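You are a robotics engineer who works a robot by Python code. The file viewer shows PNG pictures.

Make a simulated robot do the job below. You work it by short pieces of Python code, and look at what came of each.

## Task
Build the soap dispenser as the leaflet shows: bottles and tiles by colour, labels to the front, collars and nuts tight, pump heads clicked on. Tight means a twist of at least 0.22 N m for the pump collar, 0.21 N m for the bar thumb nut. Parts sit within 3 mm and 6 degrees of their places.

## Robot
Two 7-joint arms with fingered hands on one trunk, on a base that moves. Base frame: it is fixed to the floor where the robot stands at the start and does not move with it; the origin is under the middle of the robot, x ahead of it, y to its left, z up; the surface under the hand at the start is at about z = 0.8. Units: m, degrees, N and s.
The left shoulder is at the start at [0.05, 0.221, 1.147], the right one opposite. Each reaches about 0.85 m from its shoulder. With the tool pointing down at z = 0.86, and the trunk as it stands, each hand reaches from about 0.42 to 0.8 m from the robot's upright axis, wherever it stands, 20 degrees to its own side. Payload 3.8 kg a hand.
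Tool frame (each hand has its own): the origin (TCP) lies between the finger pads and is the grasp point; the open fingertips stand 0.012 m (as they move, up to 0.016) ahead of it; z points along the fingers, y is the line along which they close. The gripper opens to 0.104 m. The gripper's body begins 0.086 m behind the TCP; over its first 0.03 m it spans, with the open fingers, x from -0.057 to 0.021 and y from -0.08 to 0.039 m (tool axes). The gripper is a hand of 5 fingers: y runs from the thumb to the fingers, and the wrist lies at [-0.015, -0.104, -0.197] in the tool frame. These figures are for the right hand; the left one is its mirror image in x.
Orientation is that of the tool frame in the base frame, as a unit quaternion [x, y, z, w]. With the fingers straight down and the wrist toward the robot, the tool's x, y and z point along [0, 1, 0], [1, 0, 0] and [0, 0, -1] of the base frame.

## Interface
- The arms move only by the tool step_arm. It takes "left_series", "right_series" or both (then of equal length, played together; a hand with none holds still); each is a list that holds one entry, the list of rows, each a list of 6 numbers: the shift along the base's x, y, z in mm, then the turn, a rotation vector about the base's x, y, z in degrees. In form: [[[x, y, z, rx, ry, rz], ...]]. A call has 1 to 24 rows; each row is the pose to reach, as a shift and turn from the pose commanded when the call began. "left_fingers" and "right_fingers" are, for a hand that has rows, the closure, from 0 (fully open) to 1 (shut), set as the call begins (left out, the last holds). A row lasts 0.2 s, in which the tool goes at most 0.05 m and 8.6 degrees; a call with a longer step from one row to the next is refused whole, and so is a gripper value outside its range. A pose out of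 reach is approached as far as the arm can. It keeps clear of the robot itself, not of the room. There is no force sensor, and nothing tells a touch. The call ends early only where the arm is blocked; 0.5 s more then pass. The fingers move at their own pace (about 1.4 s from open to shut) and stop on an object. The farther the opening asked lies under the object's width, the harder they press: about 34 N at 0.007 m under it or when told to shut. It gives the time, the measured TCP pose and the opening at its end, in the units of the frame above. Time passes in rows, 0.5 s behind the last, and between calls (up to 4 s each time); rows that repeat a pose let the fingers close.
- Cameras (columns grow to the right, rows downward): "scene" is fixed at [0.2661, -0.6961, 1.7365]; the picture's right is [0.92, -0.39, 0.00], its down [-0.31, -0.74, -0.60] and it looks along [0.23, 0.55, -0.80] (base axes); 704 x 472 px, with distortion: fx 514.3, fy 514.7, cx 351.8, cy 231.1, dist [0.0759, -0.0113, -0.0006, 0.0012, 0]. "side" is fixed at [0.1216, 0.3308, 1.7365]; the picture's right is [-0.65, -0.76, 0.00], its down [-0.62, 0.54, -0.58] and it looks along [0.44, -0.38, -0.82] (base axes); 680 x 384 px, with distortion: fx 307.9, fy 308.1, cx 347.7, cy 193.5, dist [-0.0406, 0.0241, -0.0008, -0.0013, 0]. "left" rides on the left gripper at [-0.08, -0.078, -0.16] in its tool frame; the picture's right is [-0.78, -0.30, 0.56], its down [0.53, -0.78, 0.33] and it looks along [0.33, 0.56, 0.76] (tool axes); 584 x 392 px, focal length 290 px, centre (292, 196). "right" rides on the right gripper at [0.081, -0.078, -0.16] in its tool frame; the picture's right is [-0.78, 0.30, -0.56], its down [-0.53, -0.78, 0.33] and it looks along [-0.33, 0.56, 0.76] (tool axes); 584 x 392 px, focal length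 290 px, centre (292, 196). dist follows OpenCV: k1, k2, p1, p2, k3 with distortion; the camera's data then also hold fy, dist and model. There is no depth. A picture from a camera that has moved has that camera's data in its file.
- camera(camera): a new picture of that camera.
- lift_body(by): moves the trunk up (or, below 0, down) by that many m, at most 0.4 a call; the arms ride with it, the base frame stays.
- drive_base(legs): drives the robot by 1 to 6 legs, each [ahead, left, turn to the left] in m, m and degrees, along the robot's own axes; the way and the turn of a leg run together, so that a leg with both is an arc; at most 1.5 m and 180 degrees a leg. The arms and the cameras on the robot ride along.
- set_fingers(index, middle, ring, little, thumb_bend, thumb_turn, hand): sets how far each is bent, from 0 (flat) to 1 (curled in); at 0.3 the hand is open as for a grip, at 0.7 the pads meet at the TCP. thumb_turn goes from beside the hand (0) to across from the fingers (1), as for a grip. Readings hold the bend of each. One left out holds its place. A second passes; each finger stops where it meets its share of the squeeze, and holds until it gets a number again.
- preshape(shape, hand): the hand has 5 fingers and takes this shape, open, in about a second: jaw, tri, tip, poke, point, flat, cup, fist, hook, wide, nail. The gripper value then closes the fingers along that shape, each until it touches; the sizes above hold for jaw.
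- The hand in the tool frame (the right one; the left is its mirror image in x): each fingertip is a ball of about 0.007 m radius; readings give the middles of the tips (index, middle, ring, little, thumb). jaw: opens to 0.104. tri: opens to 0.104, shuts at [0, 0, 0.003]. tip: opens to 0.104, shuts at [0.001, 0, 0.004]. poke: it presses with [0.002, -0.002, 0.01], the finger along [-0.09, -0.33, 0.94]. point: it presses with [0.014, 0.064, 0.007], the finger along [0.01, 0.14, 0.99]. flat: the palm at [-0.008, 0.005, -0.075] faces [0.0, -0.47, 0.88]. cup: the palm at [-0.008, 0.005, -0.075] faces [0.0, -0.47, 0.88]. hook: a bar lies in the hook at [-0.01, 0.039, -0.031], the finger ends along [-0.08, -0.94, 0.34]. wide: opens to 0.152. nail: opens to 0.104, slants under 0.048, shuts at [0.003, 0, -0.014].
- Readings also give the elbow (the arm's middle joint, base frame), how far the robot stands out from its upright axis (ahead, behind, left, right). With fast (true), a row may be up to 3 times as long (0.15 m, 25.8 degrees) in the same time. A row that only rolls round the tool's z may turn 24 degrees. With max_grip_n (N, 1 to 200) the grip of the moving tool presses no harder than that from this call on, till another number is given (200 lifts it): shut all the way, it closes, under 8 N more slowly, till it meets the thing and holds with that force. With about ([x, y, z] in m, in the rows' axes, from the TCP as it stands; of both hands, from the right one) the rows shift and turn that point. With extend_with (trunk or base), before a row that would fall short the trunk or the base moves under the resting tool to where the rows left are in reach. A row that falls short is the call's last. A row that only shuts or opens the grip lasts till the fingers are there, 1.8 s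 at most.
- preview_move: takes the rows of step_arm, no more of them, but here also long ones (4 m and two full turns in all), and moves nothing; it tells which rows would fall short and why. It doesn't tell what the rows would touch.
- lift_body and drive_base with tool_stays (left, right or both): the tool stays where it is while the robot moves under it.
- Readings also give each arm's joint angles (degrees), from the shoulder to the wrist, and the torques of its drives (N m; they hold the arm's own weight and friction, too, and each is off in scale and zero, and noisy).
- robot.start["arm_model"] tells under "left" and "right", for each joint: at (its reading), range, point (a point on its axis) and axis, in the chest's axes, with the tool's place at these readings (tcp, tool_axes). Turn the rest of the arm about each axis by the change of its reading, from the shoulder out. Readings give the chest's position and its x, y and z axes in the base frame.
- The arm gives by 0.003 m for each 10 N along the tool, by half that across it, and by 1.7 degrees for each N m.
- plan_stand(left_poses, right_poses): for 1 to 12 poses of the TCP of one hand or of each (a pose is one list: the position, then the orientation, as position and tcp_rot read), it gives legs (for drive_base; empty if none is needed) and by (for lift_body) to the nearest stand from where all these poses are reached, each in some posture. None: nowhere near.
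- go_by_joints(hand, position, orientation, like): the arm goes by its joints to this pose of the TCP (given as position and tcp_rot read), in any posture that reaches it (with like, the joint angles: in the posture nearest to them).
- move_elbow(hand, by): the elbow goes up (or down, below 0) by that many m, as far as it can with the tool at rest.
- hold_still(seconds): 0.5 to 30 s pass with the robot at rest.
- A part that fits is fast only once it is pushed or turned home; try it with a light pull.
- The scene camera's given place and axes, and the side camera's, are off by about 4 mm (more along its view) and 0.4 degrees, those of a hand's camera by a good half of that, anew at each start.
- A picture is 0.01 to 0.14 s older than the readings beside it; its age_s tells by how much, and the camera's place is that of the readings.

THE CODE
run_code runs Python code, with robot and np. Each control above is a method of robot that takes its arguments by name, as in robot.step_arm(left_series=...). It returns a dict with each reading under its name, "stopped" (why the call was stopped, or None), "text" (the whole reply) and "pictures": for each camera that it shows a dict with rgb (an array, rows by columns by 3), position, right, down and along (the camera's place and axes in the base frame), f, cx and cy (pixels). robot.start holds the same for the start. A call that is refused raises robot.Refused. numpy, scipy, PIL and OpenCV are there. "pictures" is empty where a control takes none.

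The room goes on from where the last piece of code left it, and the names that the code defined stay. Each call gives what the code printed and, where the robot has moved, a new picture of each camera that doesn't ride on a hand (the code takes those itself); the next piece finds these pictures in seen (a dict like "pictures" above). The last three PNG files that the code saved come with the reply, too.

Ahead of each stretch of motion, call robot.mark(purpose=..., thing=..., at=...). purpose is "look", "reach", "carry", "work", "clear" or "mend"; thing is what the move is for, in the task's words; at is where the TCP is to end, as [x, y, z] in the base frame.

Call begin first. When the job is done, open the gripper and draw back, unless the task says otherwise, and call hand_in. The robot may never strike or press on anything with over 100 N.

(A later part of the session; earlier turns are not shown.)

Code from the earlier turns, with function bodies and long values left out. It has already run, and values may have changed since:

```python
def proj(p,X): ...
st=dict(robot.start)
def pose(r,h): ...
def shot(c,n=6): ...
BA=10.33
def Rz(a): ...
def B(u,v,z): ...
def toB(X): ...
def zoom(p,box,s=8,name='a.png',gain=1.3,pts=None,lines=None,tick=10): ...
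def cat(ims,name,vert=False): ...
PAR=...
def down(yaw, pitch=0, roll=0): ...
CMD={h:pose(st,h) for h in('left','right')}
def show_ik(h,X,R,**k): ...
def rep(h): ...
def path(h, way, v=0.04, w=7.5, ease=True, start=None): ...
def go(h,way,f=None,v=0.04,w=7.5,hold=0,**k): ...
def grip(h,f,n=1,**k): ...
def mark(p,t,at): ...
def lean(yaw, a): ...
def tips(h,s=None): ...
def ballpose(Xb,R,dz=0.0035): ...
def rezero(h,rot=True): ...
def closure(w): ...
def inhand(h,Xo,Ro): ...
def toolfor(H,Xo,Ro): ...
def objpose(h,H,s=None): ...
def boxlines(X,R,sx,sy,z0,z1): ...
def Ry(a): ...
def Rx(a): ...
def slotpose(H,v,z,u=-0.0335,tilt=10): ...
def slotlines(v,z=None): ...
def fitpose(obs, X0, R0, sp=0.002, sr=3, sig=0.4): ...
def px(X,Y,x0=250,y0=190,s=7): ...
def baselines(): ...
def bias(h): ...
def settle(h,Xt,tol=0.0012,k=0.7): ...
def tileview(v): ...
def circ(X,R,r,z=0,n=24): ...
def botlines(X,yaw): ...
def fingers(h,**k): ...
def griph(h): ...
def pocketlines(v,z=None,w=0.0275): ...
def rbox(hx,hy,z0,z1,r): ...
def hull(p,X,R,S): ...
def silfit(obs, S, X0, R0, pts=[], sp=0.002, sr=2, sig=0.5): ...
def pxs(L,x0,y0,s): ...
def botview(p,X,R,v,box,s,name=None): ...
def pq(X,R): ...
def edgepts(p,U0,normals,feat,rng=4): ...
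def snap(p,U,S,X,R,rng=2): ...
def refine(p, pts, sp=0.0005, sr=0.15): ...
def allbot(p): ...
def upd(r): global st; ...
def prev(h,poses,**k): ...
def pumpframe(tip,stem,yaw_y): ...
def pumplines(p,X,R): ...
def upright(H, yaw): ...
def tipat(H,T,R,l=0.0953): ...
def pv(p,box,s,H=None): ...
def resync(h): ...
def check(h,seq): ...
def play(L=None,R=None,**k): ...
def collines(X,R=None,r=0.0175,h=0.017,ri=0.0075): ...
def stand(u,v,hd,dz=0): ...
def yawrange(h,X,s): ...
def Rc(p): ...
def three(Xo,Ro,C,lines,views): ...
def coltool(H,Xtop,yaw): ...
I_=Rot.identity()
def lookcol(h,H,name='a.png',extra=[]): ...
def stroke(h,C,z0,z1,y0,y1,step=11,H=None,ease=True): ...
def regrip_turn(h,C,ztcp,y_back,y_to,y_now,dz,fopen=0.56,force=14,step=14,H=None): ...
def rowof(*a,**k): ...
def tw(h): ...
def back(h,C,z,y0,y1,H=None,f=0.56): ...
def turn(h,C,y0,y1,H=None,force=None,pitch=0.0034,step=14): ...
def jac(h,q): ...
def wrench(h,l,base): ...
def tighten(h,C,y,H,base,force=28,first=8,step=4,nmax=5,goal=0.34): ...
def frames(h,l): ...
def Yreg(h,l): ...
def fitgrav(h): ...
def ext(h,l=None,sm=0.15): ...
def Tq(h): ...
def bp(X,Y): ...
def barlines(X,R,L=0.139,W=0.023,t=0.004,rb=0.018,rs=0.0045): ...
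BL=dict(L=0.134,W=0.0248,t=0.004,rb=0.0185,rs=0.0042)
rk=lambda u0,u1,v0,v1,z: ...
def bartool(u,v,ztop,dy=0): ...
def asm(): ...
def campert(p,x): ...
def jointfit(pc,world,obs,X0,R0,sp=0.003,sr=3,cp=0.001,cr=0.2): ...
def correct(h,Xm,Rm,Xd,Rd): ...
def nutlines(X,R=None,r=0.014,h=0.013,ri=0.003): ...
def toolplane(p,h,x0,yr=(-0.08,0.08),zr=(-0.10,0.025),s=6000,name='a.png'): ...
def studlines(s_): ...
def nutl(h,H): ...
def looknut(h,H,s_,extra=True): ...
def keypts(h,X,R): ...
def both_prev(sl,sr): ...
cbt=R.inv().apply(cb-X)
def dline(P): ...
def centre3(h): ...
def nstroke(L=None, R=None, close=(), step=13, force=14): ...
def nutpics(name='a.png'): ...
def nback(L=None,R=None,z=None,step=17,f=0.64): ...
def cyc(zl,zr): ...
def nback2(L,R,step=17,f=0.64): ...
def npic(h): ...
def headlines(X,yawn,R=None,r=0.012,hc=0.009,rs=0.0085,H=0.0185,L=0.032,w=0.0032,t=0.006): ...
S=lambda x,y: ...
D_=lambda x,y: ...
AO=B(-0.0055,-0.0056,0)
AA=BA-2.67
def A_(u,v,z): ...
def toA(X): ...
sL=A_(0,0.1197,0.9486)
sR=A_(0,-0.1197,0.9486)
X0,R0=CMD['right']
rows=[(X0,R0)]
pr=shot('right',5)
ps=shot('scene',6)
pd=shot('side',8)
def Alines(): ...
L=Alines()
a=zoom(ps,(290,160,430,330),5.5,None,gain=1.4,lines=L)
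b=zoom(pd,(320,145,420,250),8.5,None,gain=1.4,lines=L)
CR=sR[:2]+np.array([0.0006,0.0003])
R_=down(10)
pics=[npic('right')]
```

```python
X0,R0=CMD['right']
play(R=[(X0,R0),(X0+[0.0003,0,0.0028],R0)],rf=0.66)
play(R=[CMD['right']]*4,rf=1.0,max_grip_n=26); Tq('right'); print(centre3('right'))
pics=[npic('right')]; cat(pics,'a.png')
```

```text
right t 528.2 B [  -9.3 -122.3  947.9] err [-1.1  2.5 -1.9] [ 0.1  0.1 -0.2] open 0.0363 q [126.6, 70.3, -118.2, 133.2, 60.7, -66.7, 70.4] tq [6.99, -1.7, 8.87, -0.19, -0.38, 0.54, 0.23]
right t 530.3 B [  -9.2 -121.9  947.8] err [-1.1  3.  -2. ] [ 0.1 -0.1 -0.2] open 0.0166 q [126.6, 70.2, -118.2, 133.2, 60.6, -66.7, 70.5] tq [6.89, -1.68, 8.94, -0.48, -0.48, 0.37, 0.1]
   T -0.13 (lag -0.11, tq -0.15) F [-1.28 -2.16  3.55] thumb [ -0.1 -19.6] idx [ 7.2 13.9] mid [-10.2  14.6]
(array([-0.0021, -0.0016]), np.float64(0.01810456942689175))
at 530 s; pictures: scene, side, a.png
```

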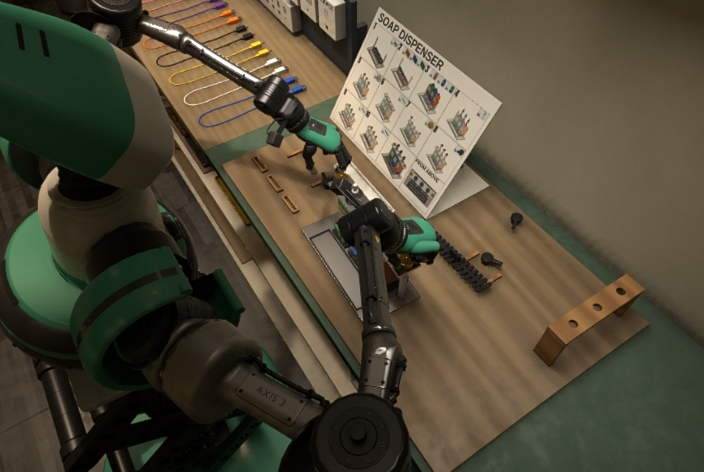

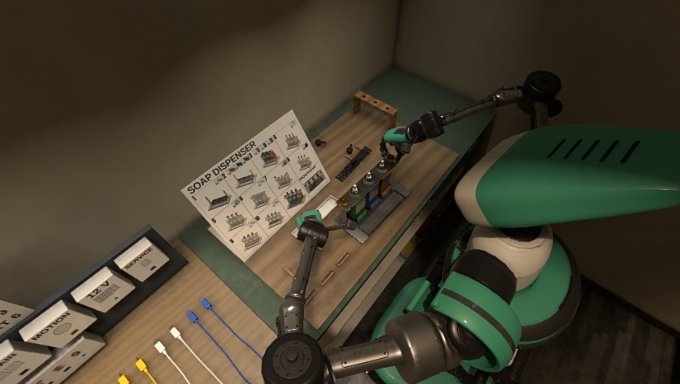

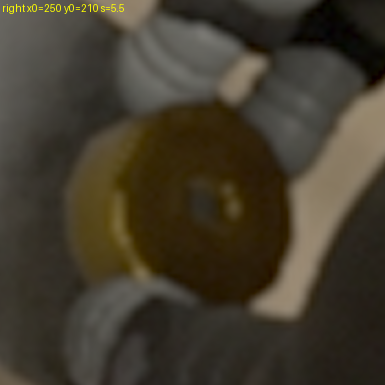

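```python
mark('work','bar thumb nut',np.r_[sR[:2],0.948])
X0,R0=CMD['right']; z=X0[2]; HRn=(np.array([-0.0008,-0.0015,-0.002]),None)
CR=(X0+R0.apply([-0.0014,-0.0015,0]))[:2]
y=10
for i in range(3):
    T=nstroke(R=(y,y-5,z,z),step=6)[0]; y-=5; print(centre3('right')); pics.append(npic('right'))
    if T>0.38 or st['right_fingertips'][4][0]>0.002 or st['right_opening']<0.013: break
cat(pics,'a.png')
```

```text
right t 531.2 B [  -9.  -122.7  948. ] err [-1.   3.  -1.8] [0.3 0.  0.2] open 0.0146 q [126.1, 68.8, -117.7, 133.3, 59.7, -69.8, 76.3] tq [7.77, -1.75, 9.61, -2.13, -0.7, -0.22, 0.14]
   T 0.05 (lag 0.11, tq -0.01) F [-0.76 -4.29  6.53] thumb [ -1. -20.] idx [ 9.9 12.5] mid [-8.4 13.3]
(array([ 0.0001, -0.0023]), np.float64(0.017746847033126012))
right t 532.0 B [  -9.1 -124.2  947.1] err [-0.9  1.6 -2.7] [0.2 0.2 0.5] open 0.0134 q [128.6, 66.3, -119.4, 133.2, 60.3, -72.7, 82.3] tq [8.2, -1.22, 10.03, -2.97, -1.09, -0.08, 0.32]
   T 0.19 (lag 0.29, tq 0.10) F [ 1.35 -3.09  6.52] thumb [ -1.8 -20. ] idx [10.1 11.7] mid [-8.3 14.8]
(array([-0.0017, -0.002 ]), np.float64(0.018032989961145843))
right t 532.8 B [  -9.3 -124.3  947.3] err [-1.2  1.6 -2.5] [ 0.1 -0.3  0.5] open 0.0133 q [128.1, 64.6, -118.9, 133.3, 59.6, -76.0, 88.1] tq [8.48, -1.0, 9.9, -3.3, -1.1, -0.91, 0.34]
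   T 0.31 (lag 0.32, tq 0.30) F [ 0.01 -5.29  8.12] thumb [ -3.5 -20.1] idx [10.1 11.7] mid [-8.3 14.8]
(array([-0.0017, -0.0021]), np.float64(0.018121776745299762))
at 533 s; pictures: scene, side, a.png
```

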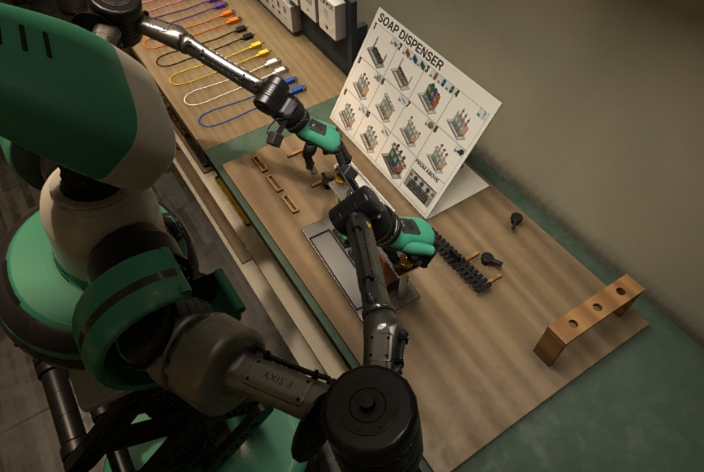

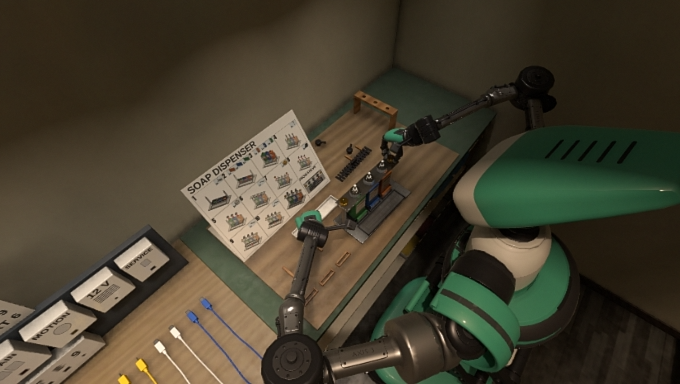

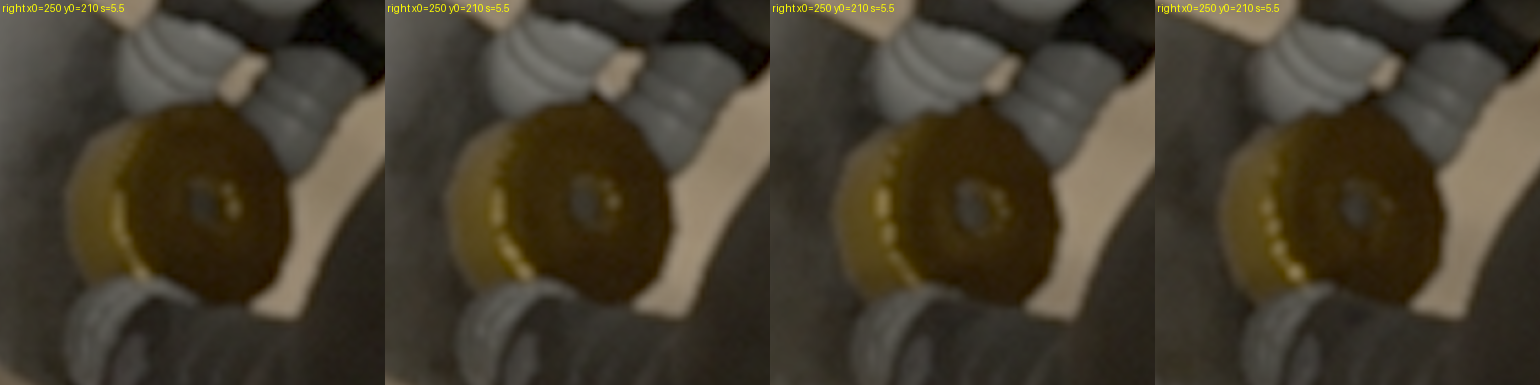

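```python
X0,R0=CMD['right']; R_=down(y-3); y-=3
play(R=[(np.r_[CR+[0,0.0004],z-0.001]-R_.apply([HRn[0][0],HRn[0][1],0]),R_)]); Tq('right'); print(centre3('right')); pics.append(npic('right')); cat(pics[-3:],'a.png')
```

```text
right t 533.5 B [  -9.  -123.7  947. ] err [-1.   1.9 -1.8] [ 0.2 -0.3  0.6] open 0.0132 q [127.6, 63.2, -118.5, 132.9, 59.7, -77.9, 91.4] tq [7.96, -0.87, 8.83, -3.29, -0.77, -1.11, 0.32]
   T 0.35 (lag 0.36, tq 0.33) F [-0.28 -5.69  6.13] thumb [ -3.7 -19.4] idx [ 8.5 12.3] mid [-9.3 15.7]
(array([-0.0033, -0.0013]), np.float64(0.018059374249033443))
at 533 s; pictures: scene, side, a.png
```

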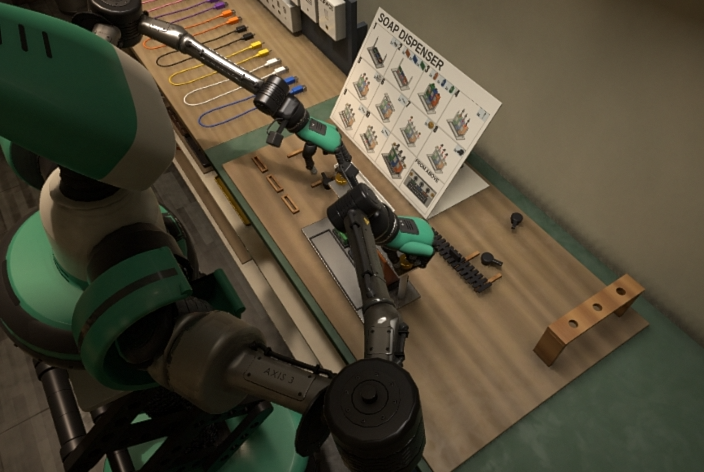

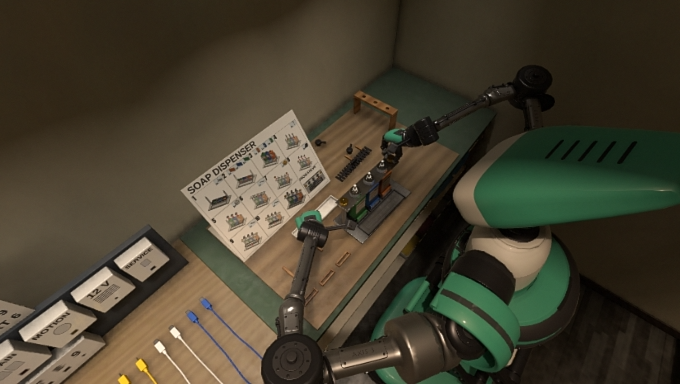

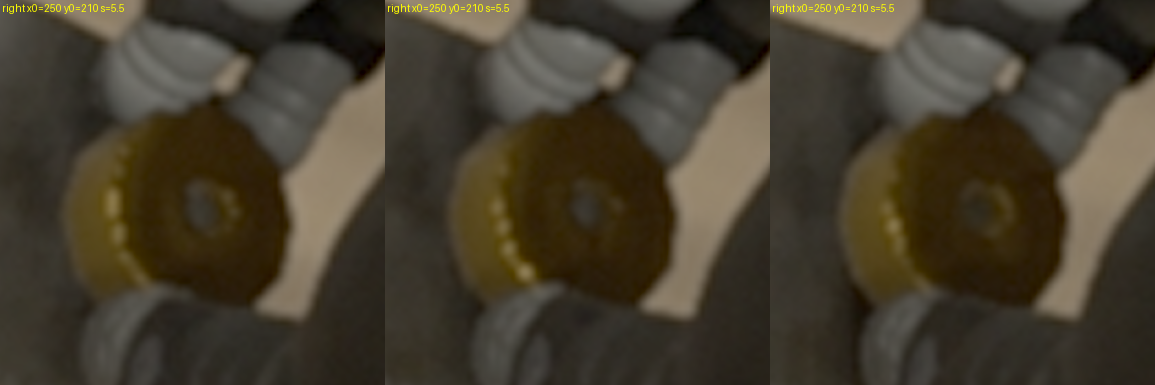

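```python
tq0=np.array(st['right_joint torques']); R_load=pose(st,'right')[1]; w0=ext('right')[0]
mark('clear','bar thumb nut',CMD['right'][0]+[0,0,0.04])
play(R=[CMD['right']],rf=0.62); Tq('right')
print(w0-ext('right')[0], np.degrees((R_load*pose(st,'right')[1].inv()).as_rotvec()))
ax,pt,Rs,tcp=frames('right',st); print(np.round(ax,2))
h2=np.array([0.7688,-0.2298,0.8285]); h3=np.array([0.8866,-0.161,0.8285])
for yaw in (40,50,60): prev('right',[(A_(0,-0.12,0.99),down(0)),(np.r_[h2[:2],0.87],down(yaw)),(np.r_[h2[:2],0.828],down(yaw))])
for yaw in (5,): prev('right',[(A_(0,-0.12,0.99),down(0)),(np.r_[h3[:2],0.87],down(yaw)),(np.r_[h3[:2],0.828],down(yaw))])
for yaw in (-10,-5,0,5,10):
    P=np.r_[h3[:2],0.828]+down(yaw).apply(cbt); print(yaw,np.round(toB(P)*1000),round(dline(P)*1000))
```

```text
right t 535.0 B [  -8.5 -125.7  949. ] err [-0.1 -0.   0.2] [ 0.1 -0.3  0. ] open 0.0401 q [127.7, 63.1, -118.5, 132.7, 59.9, -78.3, 91.7] tq [7.18, -2.05, 8.54, -0.61, -0.42, 0.16, 0.2]
   T 0.00 (lag 0.03, tq -0.02) F [-1.5  -0.73  2.94] thumb [  0.1 -27.7] idx [ 9.7 27.1] mid [-9.1 27. ]
[ 1.22 -4.96  3.19 -0.02  0.23 -0.35] [0.0847 0.0747 0.5719]
[[ 0.18 -0.98  0.  ]
 [ 0.48  0.09 -0.87]
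 [ 0.55 -0.8   0.22]
 [-0.09  0.2   0.97]
 [ 0.23  0.96 -0.18]
 [ 0.79 -0.08  0.61]
 [ 0.6  -0.08 -0.8 ]]
every row is in reach
every row is in reach
every row is in reach
right hand would fall short: row 2, 3 (row 2: the arm is stretched; short by 0.015 m and 0.0 degrees; the last pose is in reach with the trunk moved by -0.15 m; with extend_with the robot looks for a place from which the rows are in reach)
-10 [ 268.    6. 1003.] 3
-5 [ 259.    1. 1003.] 10
0 [ 250.   -5. 1003.] 20
5 [ 241.  -12. 1003.] 29
10 [ 234.  -19. 1003.] 40
at 535 s; pictures: scene, side
```

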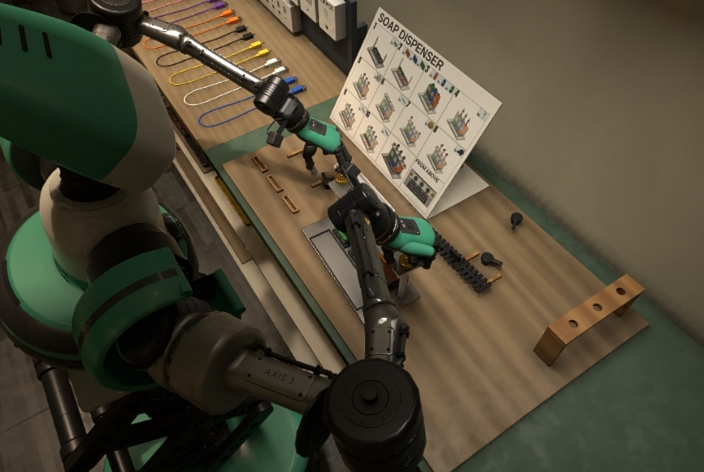

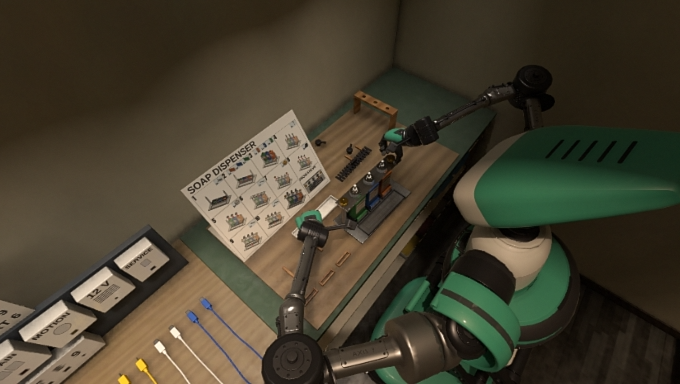

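```python
h1=np.array([0.536,0.1053,0.8285])
X0,R0=CMD['right']
sr=path('right',[(X0+[0.002,-0.001,0.026],down(-6)),(B(0.06,-0.14,0.972),down(12)),(B(0.16,-0.15,0.92),down(42)),(np.r_[h2[:2],0.864],down(55))],v=0.035)
sl=[CMD['left']]*3+path('left',[(np.r_[h1[:2]-down(-27).apply([0,0.0004,0])[:2],0.828],down(-27))],v=0.008)
print(len(sl),len(sr))
mark('reach','pump head',np.r_[h1[:2],0.828])
play(L=sl,R=sr,lf=0.65)
play(L=[CMD['left']]*4,lf=1.0,max_grip_n=16)
print(np.array(st['left_fingertips'])[[0,1,4]].ravel()*1000, ext('left')[0],centre3('left'))
pl=shot('left',4); pr=shot('right',4); uv=proj(pr,h2)
cat([zoom(pl,(245,195,355,305),8,None,gain=1.8,lines=headlines(h1,91,hc=0.0105,rs=0.0095)),zoom(pr,(int(uv[0])-55,int(uv[1])-55,int(uv[0])+55,int(uv[1])+55),8,None,gain=1.8,lines=headlines(h2,-53,hc=0.0105,rs=0.0095))],'a.png')
zoom(pr,(0,0,584,392),2,'b.png')
```

```text
9 11
left t 537.7 B [ 24.4 220.7 828.6] err [0.1 1.1 0.6] [ 0.2 -0.  -0.1] open 0.0354 q [111.5, 56.1, -123.9, 115.1, 64.0, -32.9, 35.5] tq [13.26, -1.39, 6.91, -0.81, -0.16, 0.5, 0.03]
right t 537.7 B [ 193.3 -150.5  863.3] err [-0.7  1.2 -0.7] [0.2 0.2 0.1] open 0.0397 q [97.4, 42.9, -101.9, 63.4, 115.5, -45.7, -34.6] tq [12.87, 1.53, 8.66, 0.19, 0.25, 1.01, 0.26]
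left t 539.6 B [ 23.6 219.  828.1] err [-0.4 -0.8  0.1] [ 0.3  0.  -0.1] open 0.0172 q [111.4, 56.2, -123.9, 115.1, 63.8, -32.9, 35.6] tq [13.55, -0.74, 7.45, -0.53, -0.22, 0.53, 0.09]
[ -9.5  15.4   4.5   8.9  15.4   3.7   0.9 -18.5   3.1] [-0.21  0.75 -0.1   0.   -0.02  0.07] (array([-0.0003, -0.0003]), np.float64(0.018216705773803077))
at 540 s; pictures: scene, side, a.png, b.png
```

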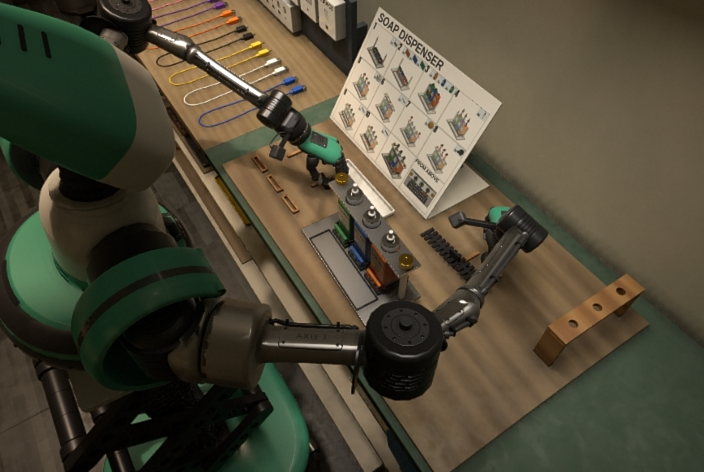

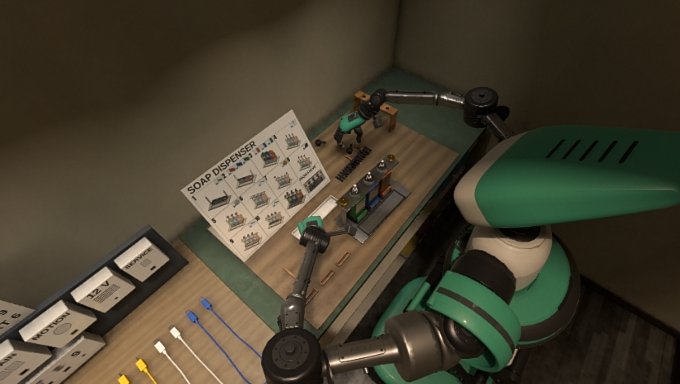

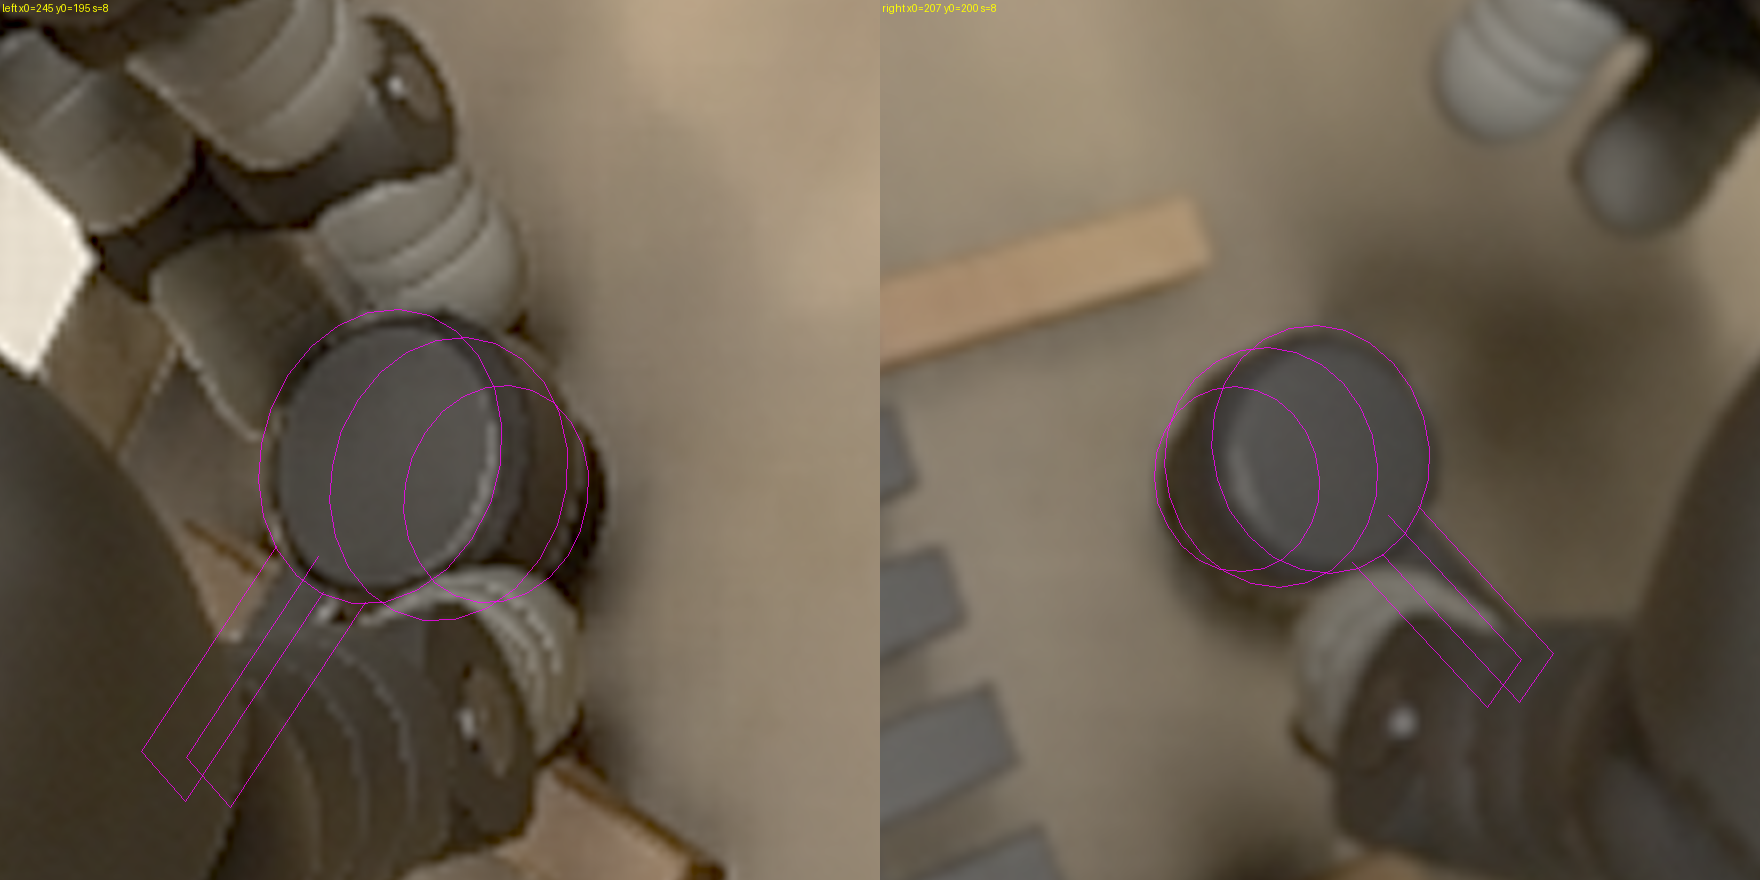

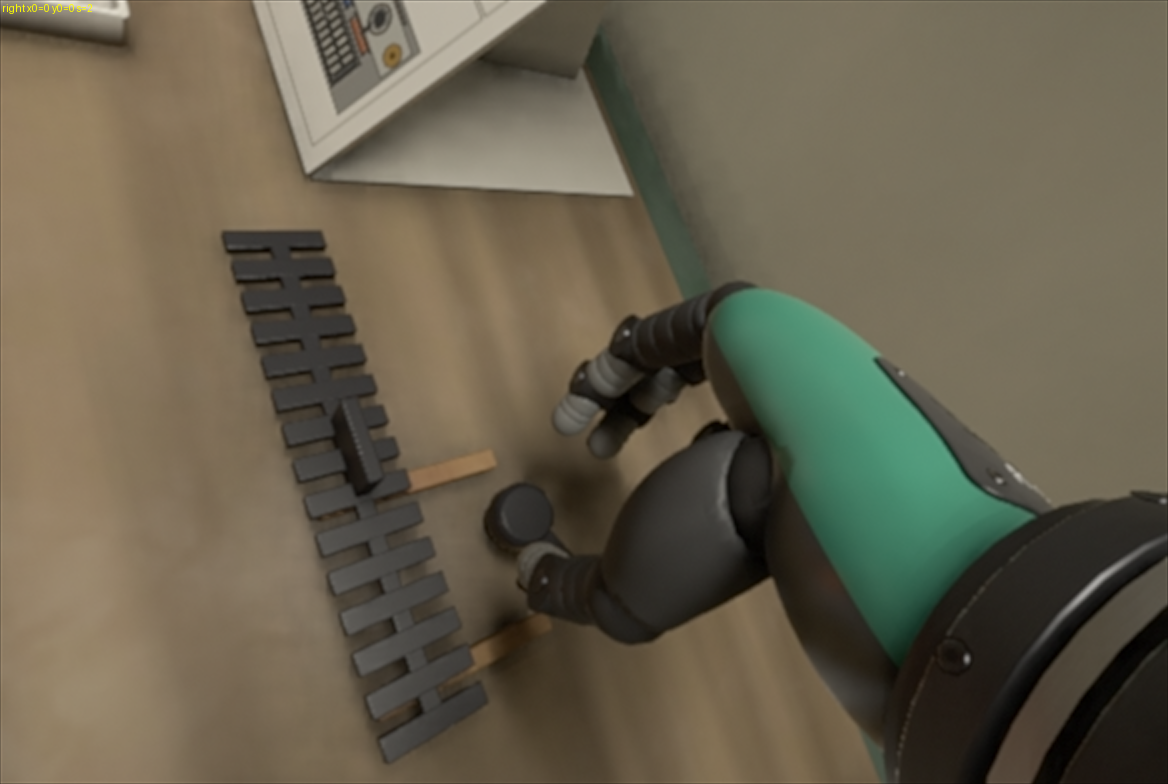

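```python
prG=pr
HH1=(np.array([-0.0005,0.0002,-0.0005]),down(-27).inv()*Rz(91))
sG=A_(0.0003,0.0673,0.9753); sB=A_(0,0.0005,0.9753); sO=A_(0.0007,-0.0675,0.9753)
X0,R0=CMD['left']; yl=-27+AA+180-91
Xa,Ra=coltool(HH1,np.r_[sG[:2],1.009],yl)
sl=path('left',[(X0+[0,0,0.03],down(-24)),(B(0.02,0.205,0.96),down(8)),(B(0.008,0.15,1.012),down(42)),(Xa,Ra)],v=0.035,w=8)
h2=np.array([0.7692,-0.2305,0.8285])
sr=[CMD['right']]*5+path('right',[(np.r_[h2[:2]-down(55).apply([0,-0.0012,0])[:2],0.828],down(55))],v=0.008)
print(len(sl),len(sr),yl)
mark('carry','pump head',np.r_[sG[:2],0.985])
play(L=sl,R=sr,rf=0.65)
print(np.array(st['left_fingertips'])[[0,1,4]].ravel()*1000, ext('left')[0],centre3('left'))
HP=dict(hc=0.0105,rs=0.0095,H=0.0195)
def headl(h,H):
    Xo,Ro=objpose(h,H); return headlines(Xo,0,R=Ro,**HP)
def stemlines(s_): return [circ(s_,I_,0.0038),circ(np.r_[s_[:2],0.959],I_,0.0038),circ(np.r_[s_[:2],0.959],I_,0.0075),circ(np.r_[s_[:2],0.948],I_,0.0165)]
def lookhead(h,H,s_,extra=True):
    p_=shot(h,5); box=(255,200,365,305) if h=='left' else (220,200,330,305)
    L_=(headl(h,H) if H else [])+stemlines(s_)
    cat([zoom(p_,box,7.5,None,gain=1.7,lines=L_),zoom(p_,box,7.5,None,gain=1.7)],'a.png')
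    qs=[]
    if extra:
        ims=[]
        for c,sc in (('scene',14),('side',18)):
            q=shot(c,8); qs.append(q); uv=proj(q,np.r_[s_[:2],0.98]); hw=int(400/sc)
            ims.append(zoom(q,(int(uv[0])-hw,int(uv[1])-hw,int(uv[0])+hw,int(uv[1])+hw),sc,None,gain=1.6,lines=L_))
        cat(ims,'b.png')
    return [p_]+qs
pl,ps,pd=lookhead('left',HH1,sG)
```

```text
14 11 69.6014278612972
left t 543.0 B [  -4.5   60.7 1009.7] err [-1.7 -1.3  1.2] [ 0.3  0.4 -0.1] open 0.0167 q [125.4, 3.7, -105.3, 90.4, 93.2, -106.3, 138.1] tq [16.31, 3.26, 6.83, -2.79, -0.5, -0.42, 0.02]
right t 543.0 B [ 193.7 -151.1  827.1] err [-1.3  0.4 -0.9] [ 0.   0.1 -0. ] open 0.037 q [93.8, 41.1, -102.9, 60.3, 117.6, -42.4, -38.0] tq [12.94, 1.94, 8.55, 0.29, 0.28, 0.87, 0.26]
[ -9.5  15.4   4.5   8.6  16.3   4.7   1.2 -17.3   1.8] [-0.42  0.27  1.73 -0.16  0.   -0.1 ] (array([0.0003, 0.0005]), np.float64(0.017832373952600813))
at 543 s; pictures: scene, side, a.png, b.png
```

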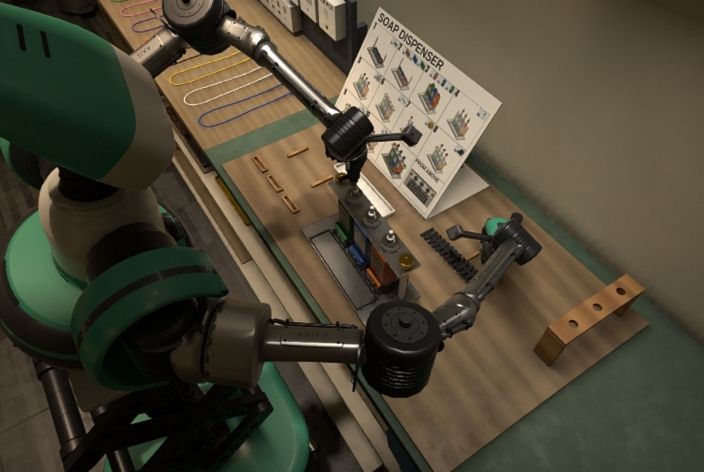

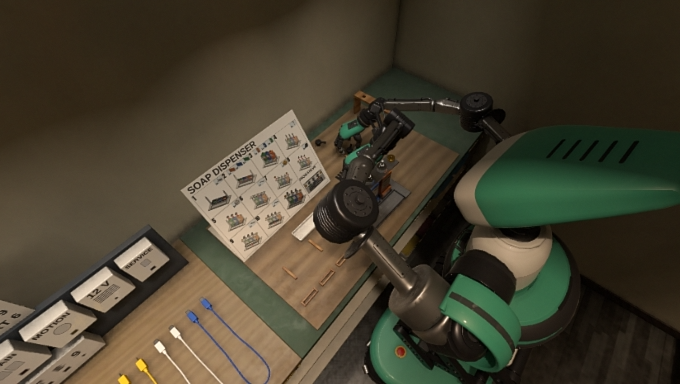

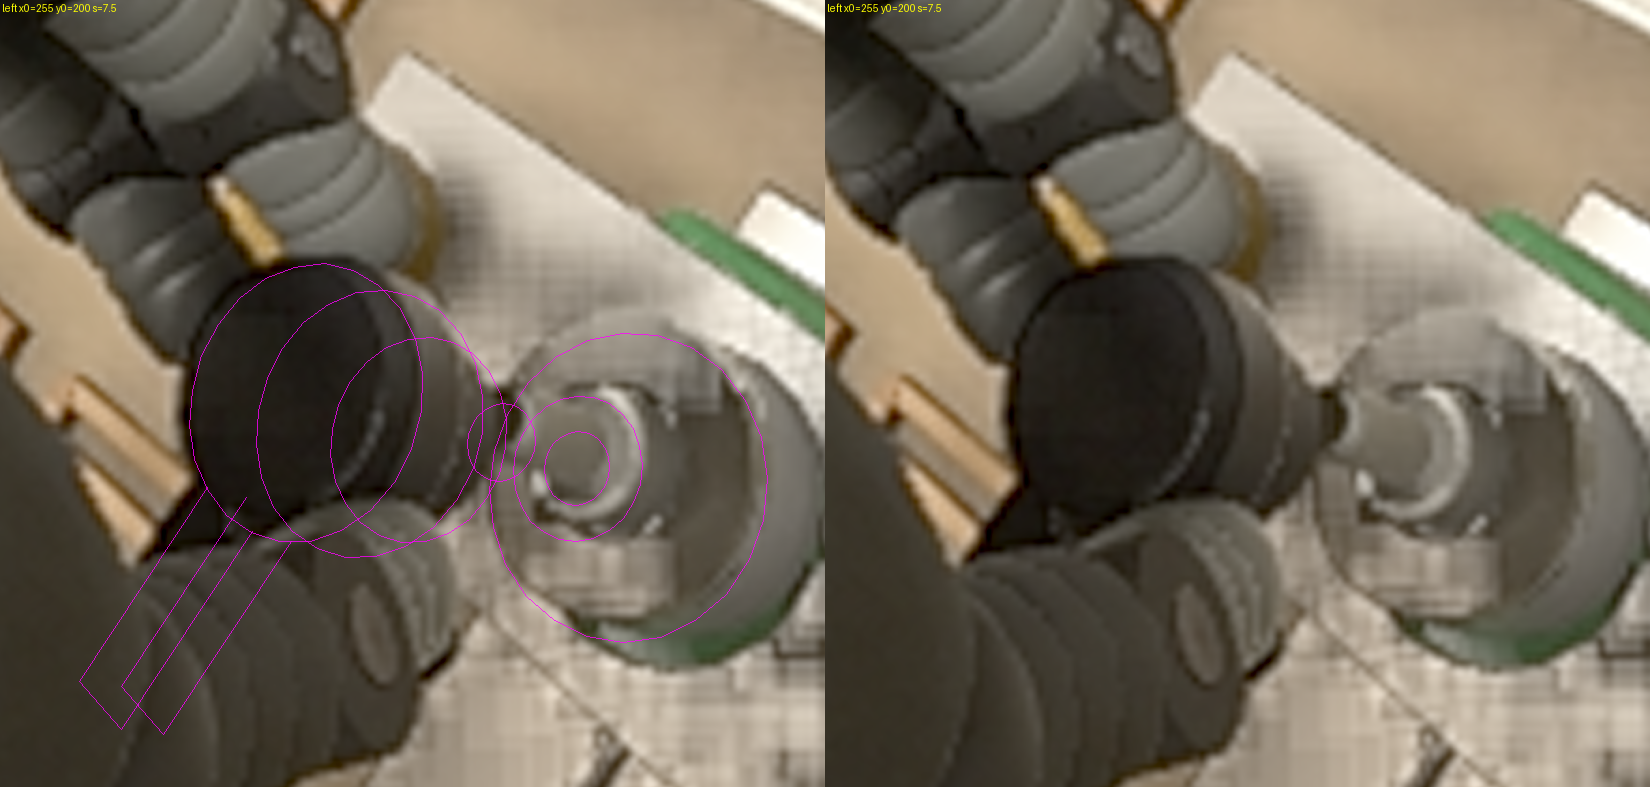

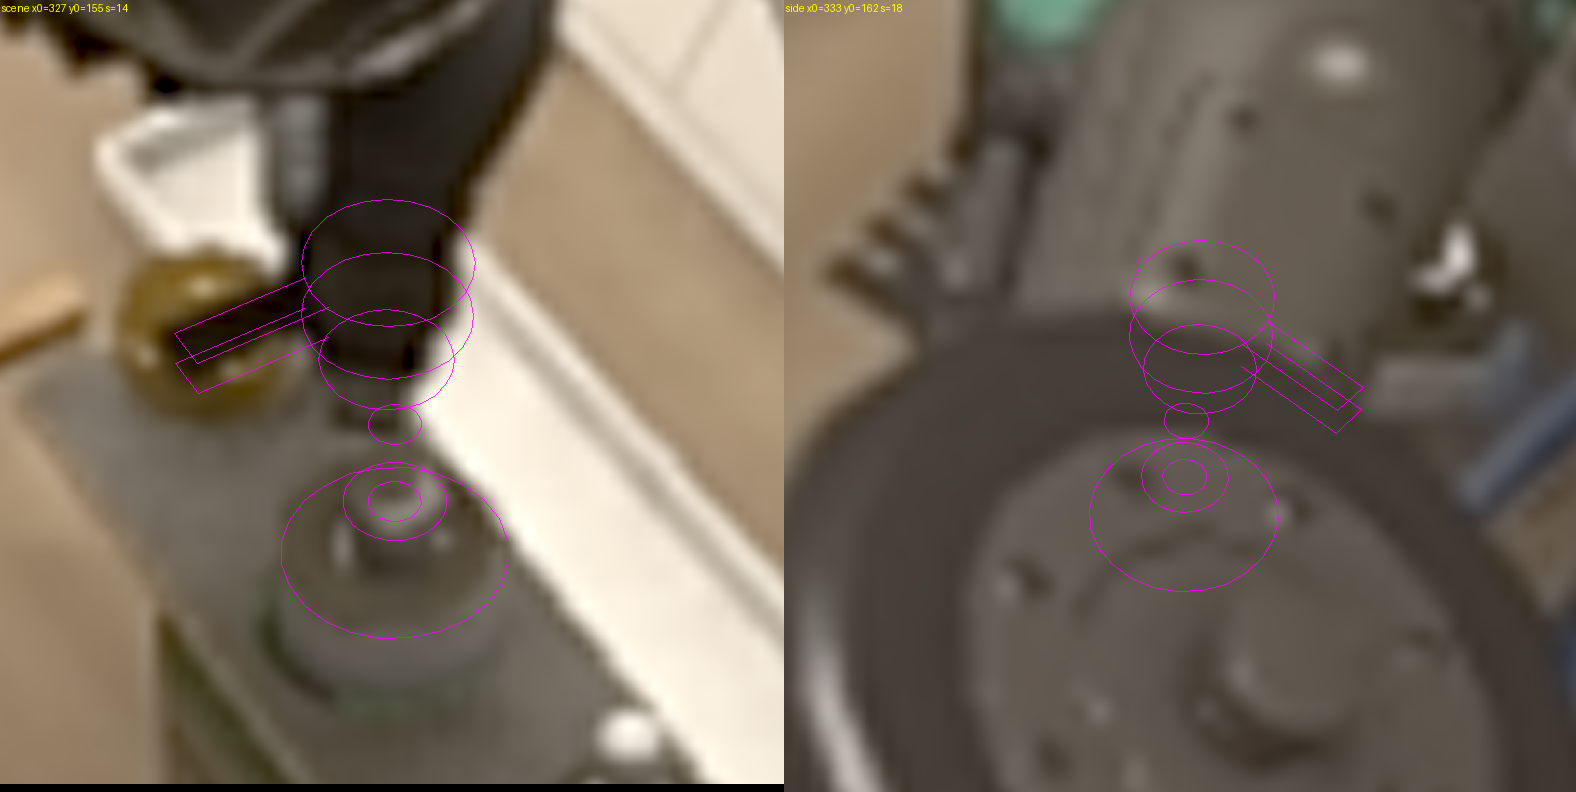

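```python
X0,R0=CMD['left']
d=np.array([0.0033,0.0008,0])
play(L=[(X0+d*0.6-[0,0,0.004],R0),(X0+d-[0,0,0.008],R0),(X0+d-[0,0,0.0105],R0)])
pl,ps,pd=lookhead('left',HH1,sG)
```

```text
left t 543.9 B [  1.1  59.8 999.6] err [ 0.6 -2.   1.6] [ 0.3  0.2 -0.1] open 0.0155 q [124.2, 3.4, -106.1, 89.9, 92.1, -105.3, 138.1] tq [16.09, 1.91, 6.27, -3.61, -0.51, -0.45, 0.1]
at 544 s; pictures: scene, side, a.png, b.png
```

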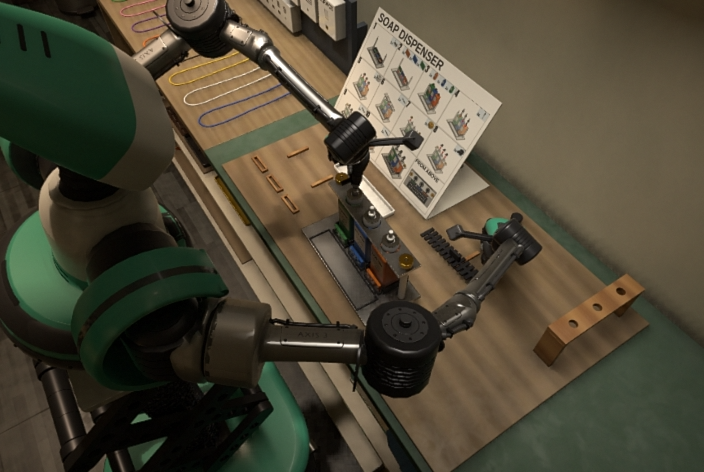

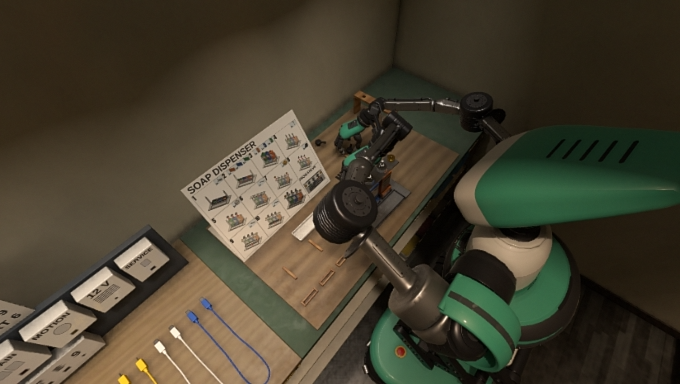

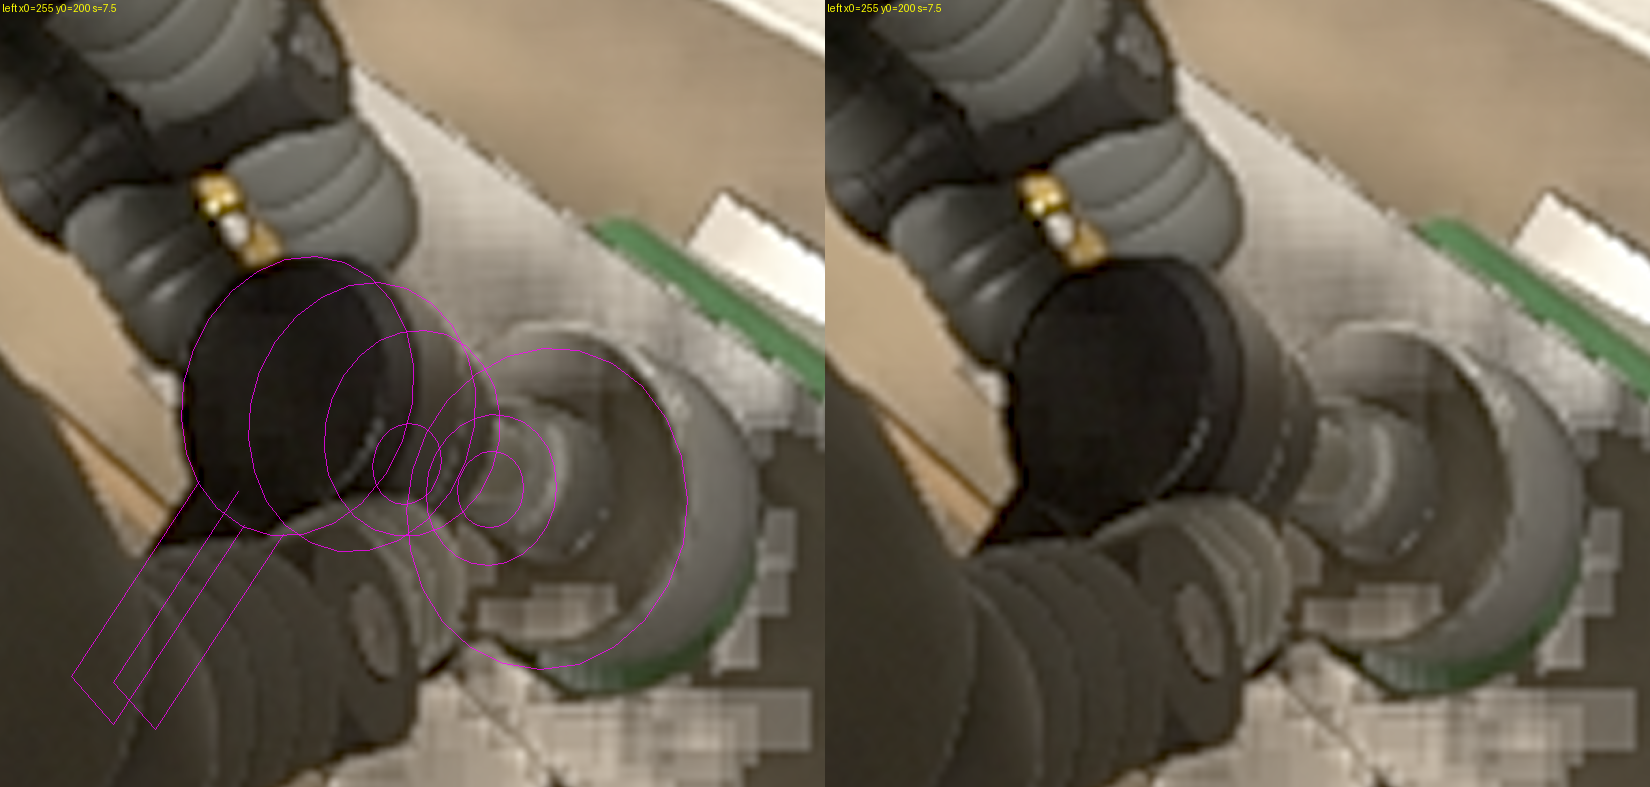

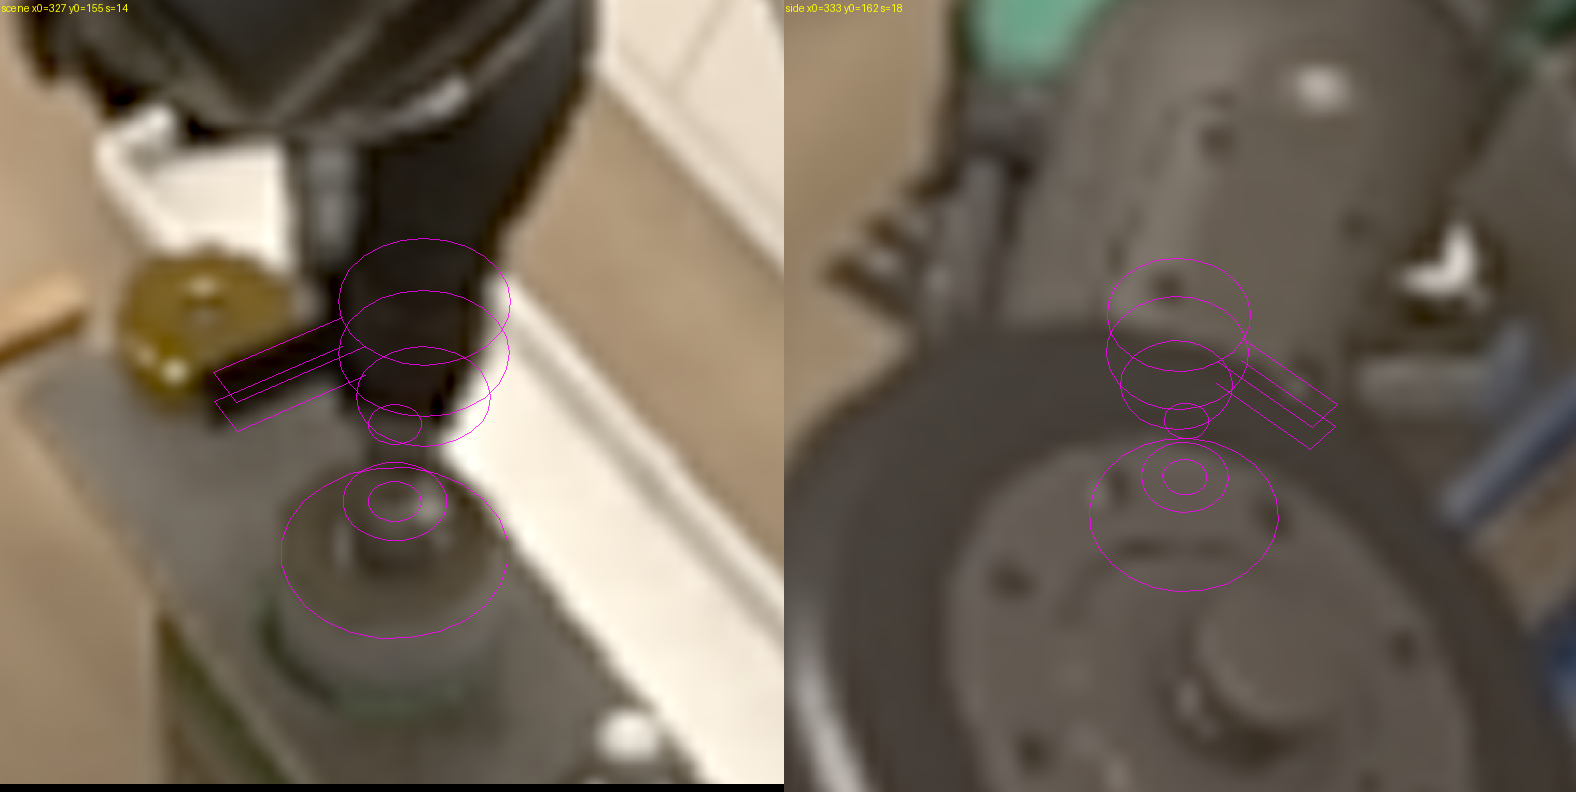

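```python
X0,R0=CMD['left']; print(X0)
d=np.array([-0.0012,0.001,0])
play(L=[(X0+d-[0,0,0.0015],R0),(X0+d-[0,0,0.004],R0),(X0+d-[0,0,0.0065],R0),(X0+d-[0,0,0.009],R0)])
def fr(h): print(np.array(st[h+'_fingertips'])[[0,1,4]].ravel()*1000, ext(h)[0],'cmd z %.4f'%CMD[h][0][2])
fr('left')
pl,ps,pd=lookhead('left',HH1,sG)
```

```text
[ 0.5408 -0.0539  0.998 ]
left t 545.0 B [ -1.2  61.9 990.9] err [-0.8 -1.4  1.9] [0.1 0.1 0. ] open 0.0155 q [123.5, 3.9, -106.5, 91.0, 91.5, -104.8, 139.1] tq [13.48, 1.96, 4.38, -2.31, 0.14, -0.3, -0.03]
[ -9.5  15.4   4.5   9.5  15.1   3.4   1.2 -17.3   1.8] [-0.59  1.41 -5.78 -0.05  0.07  0.02] cmd z 0.9890
at 545 s; pictures: scene, side, a.png, b.png
```

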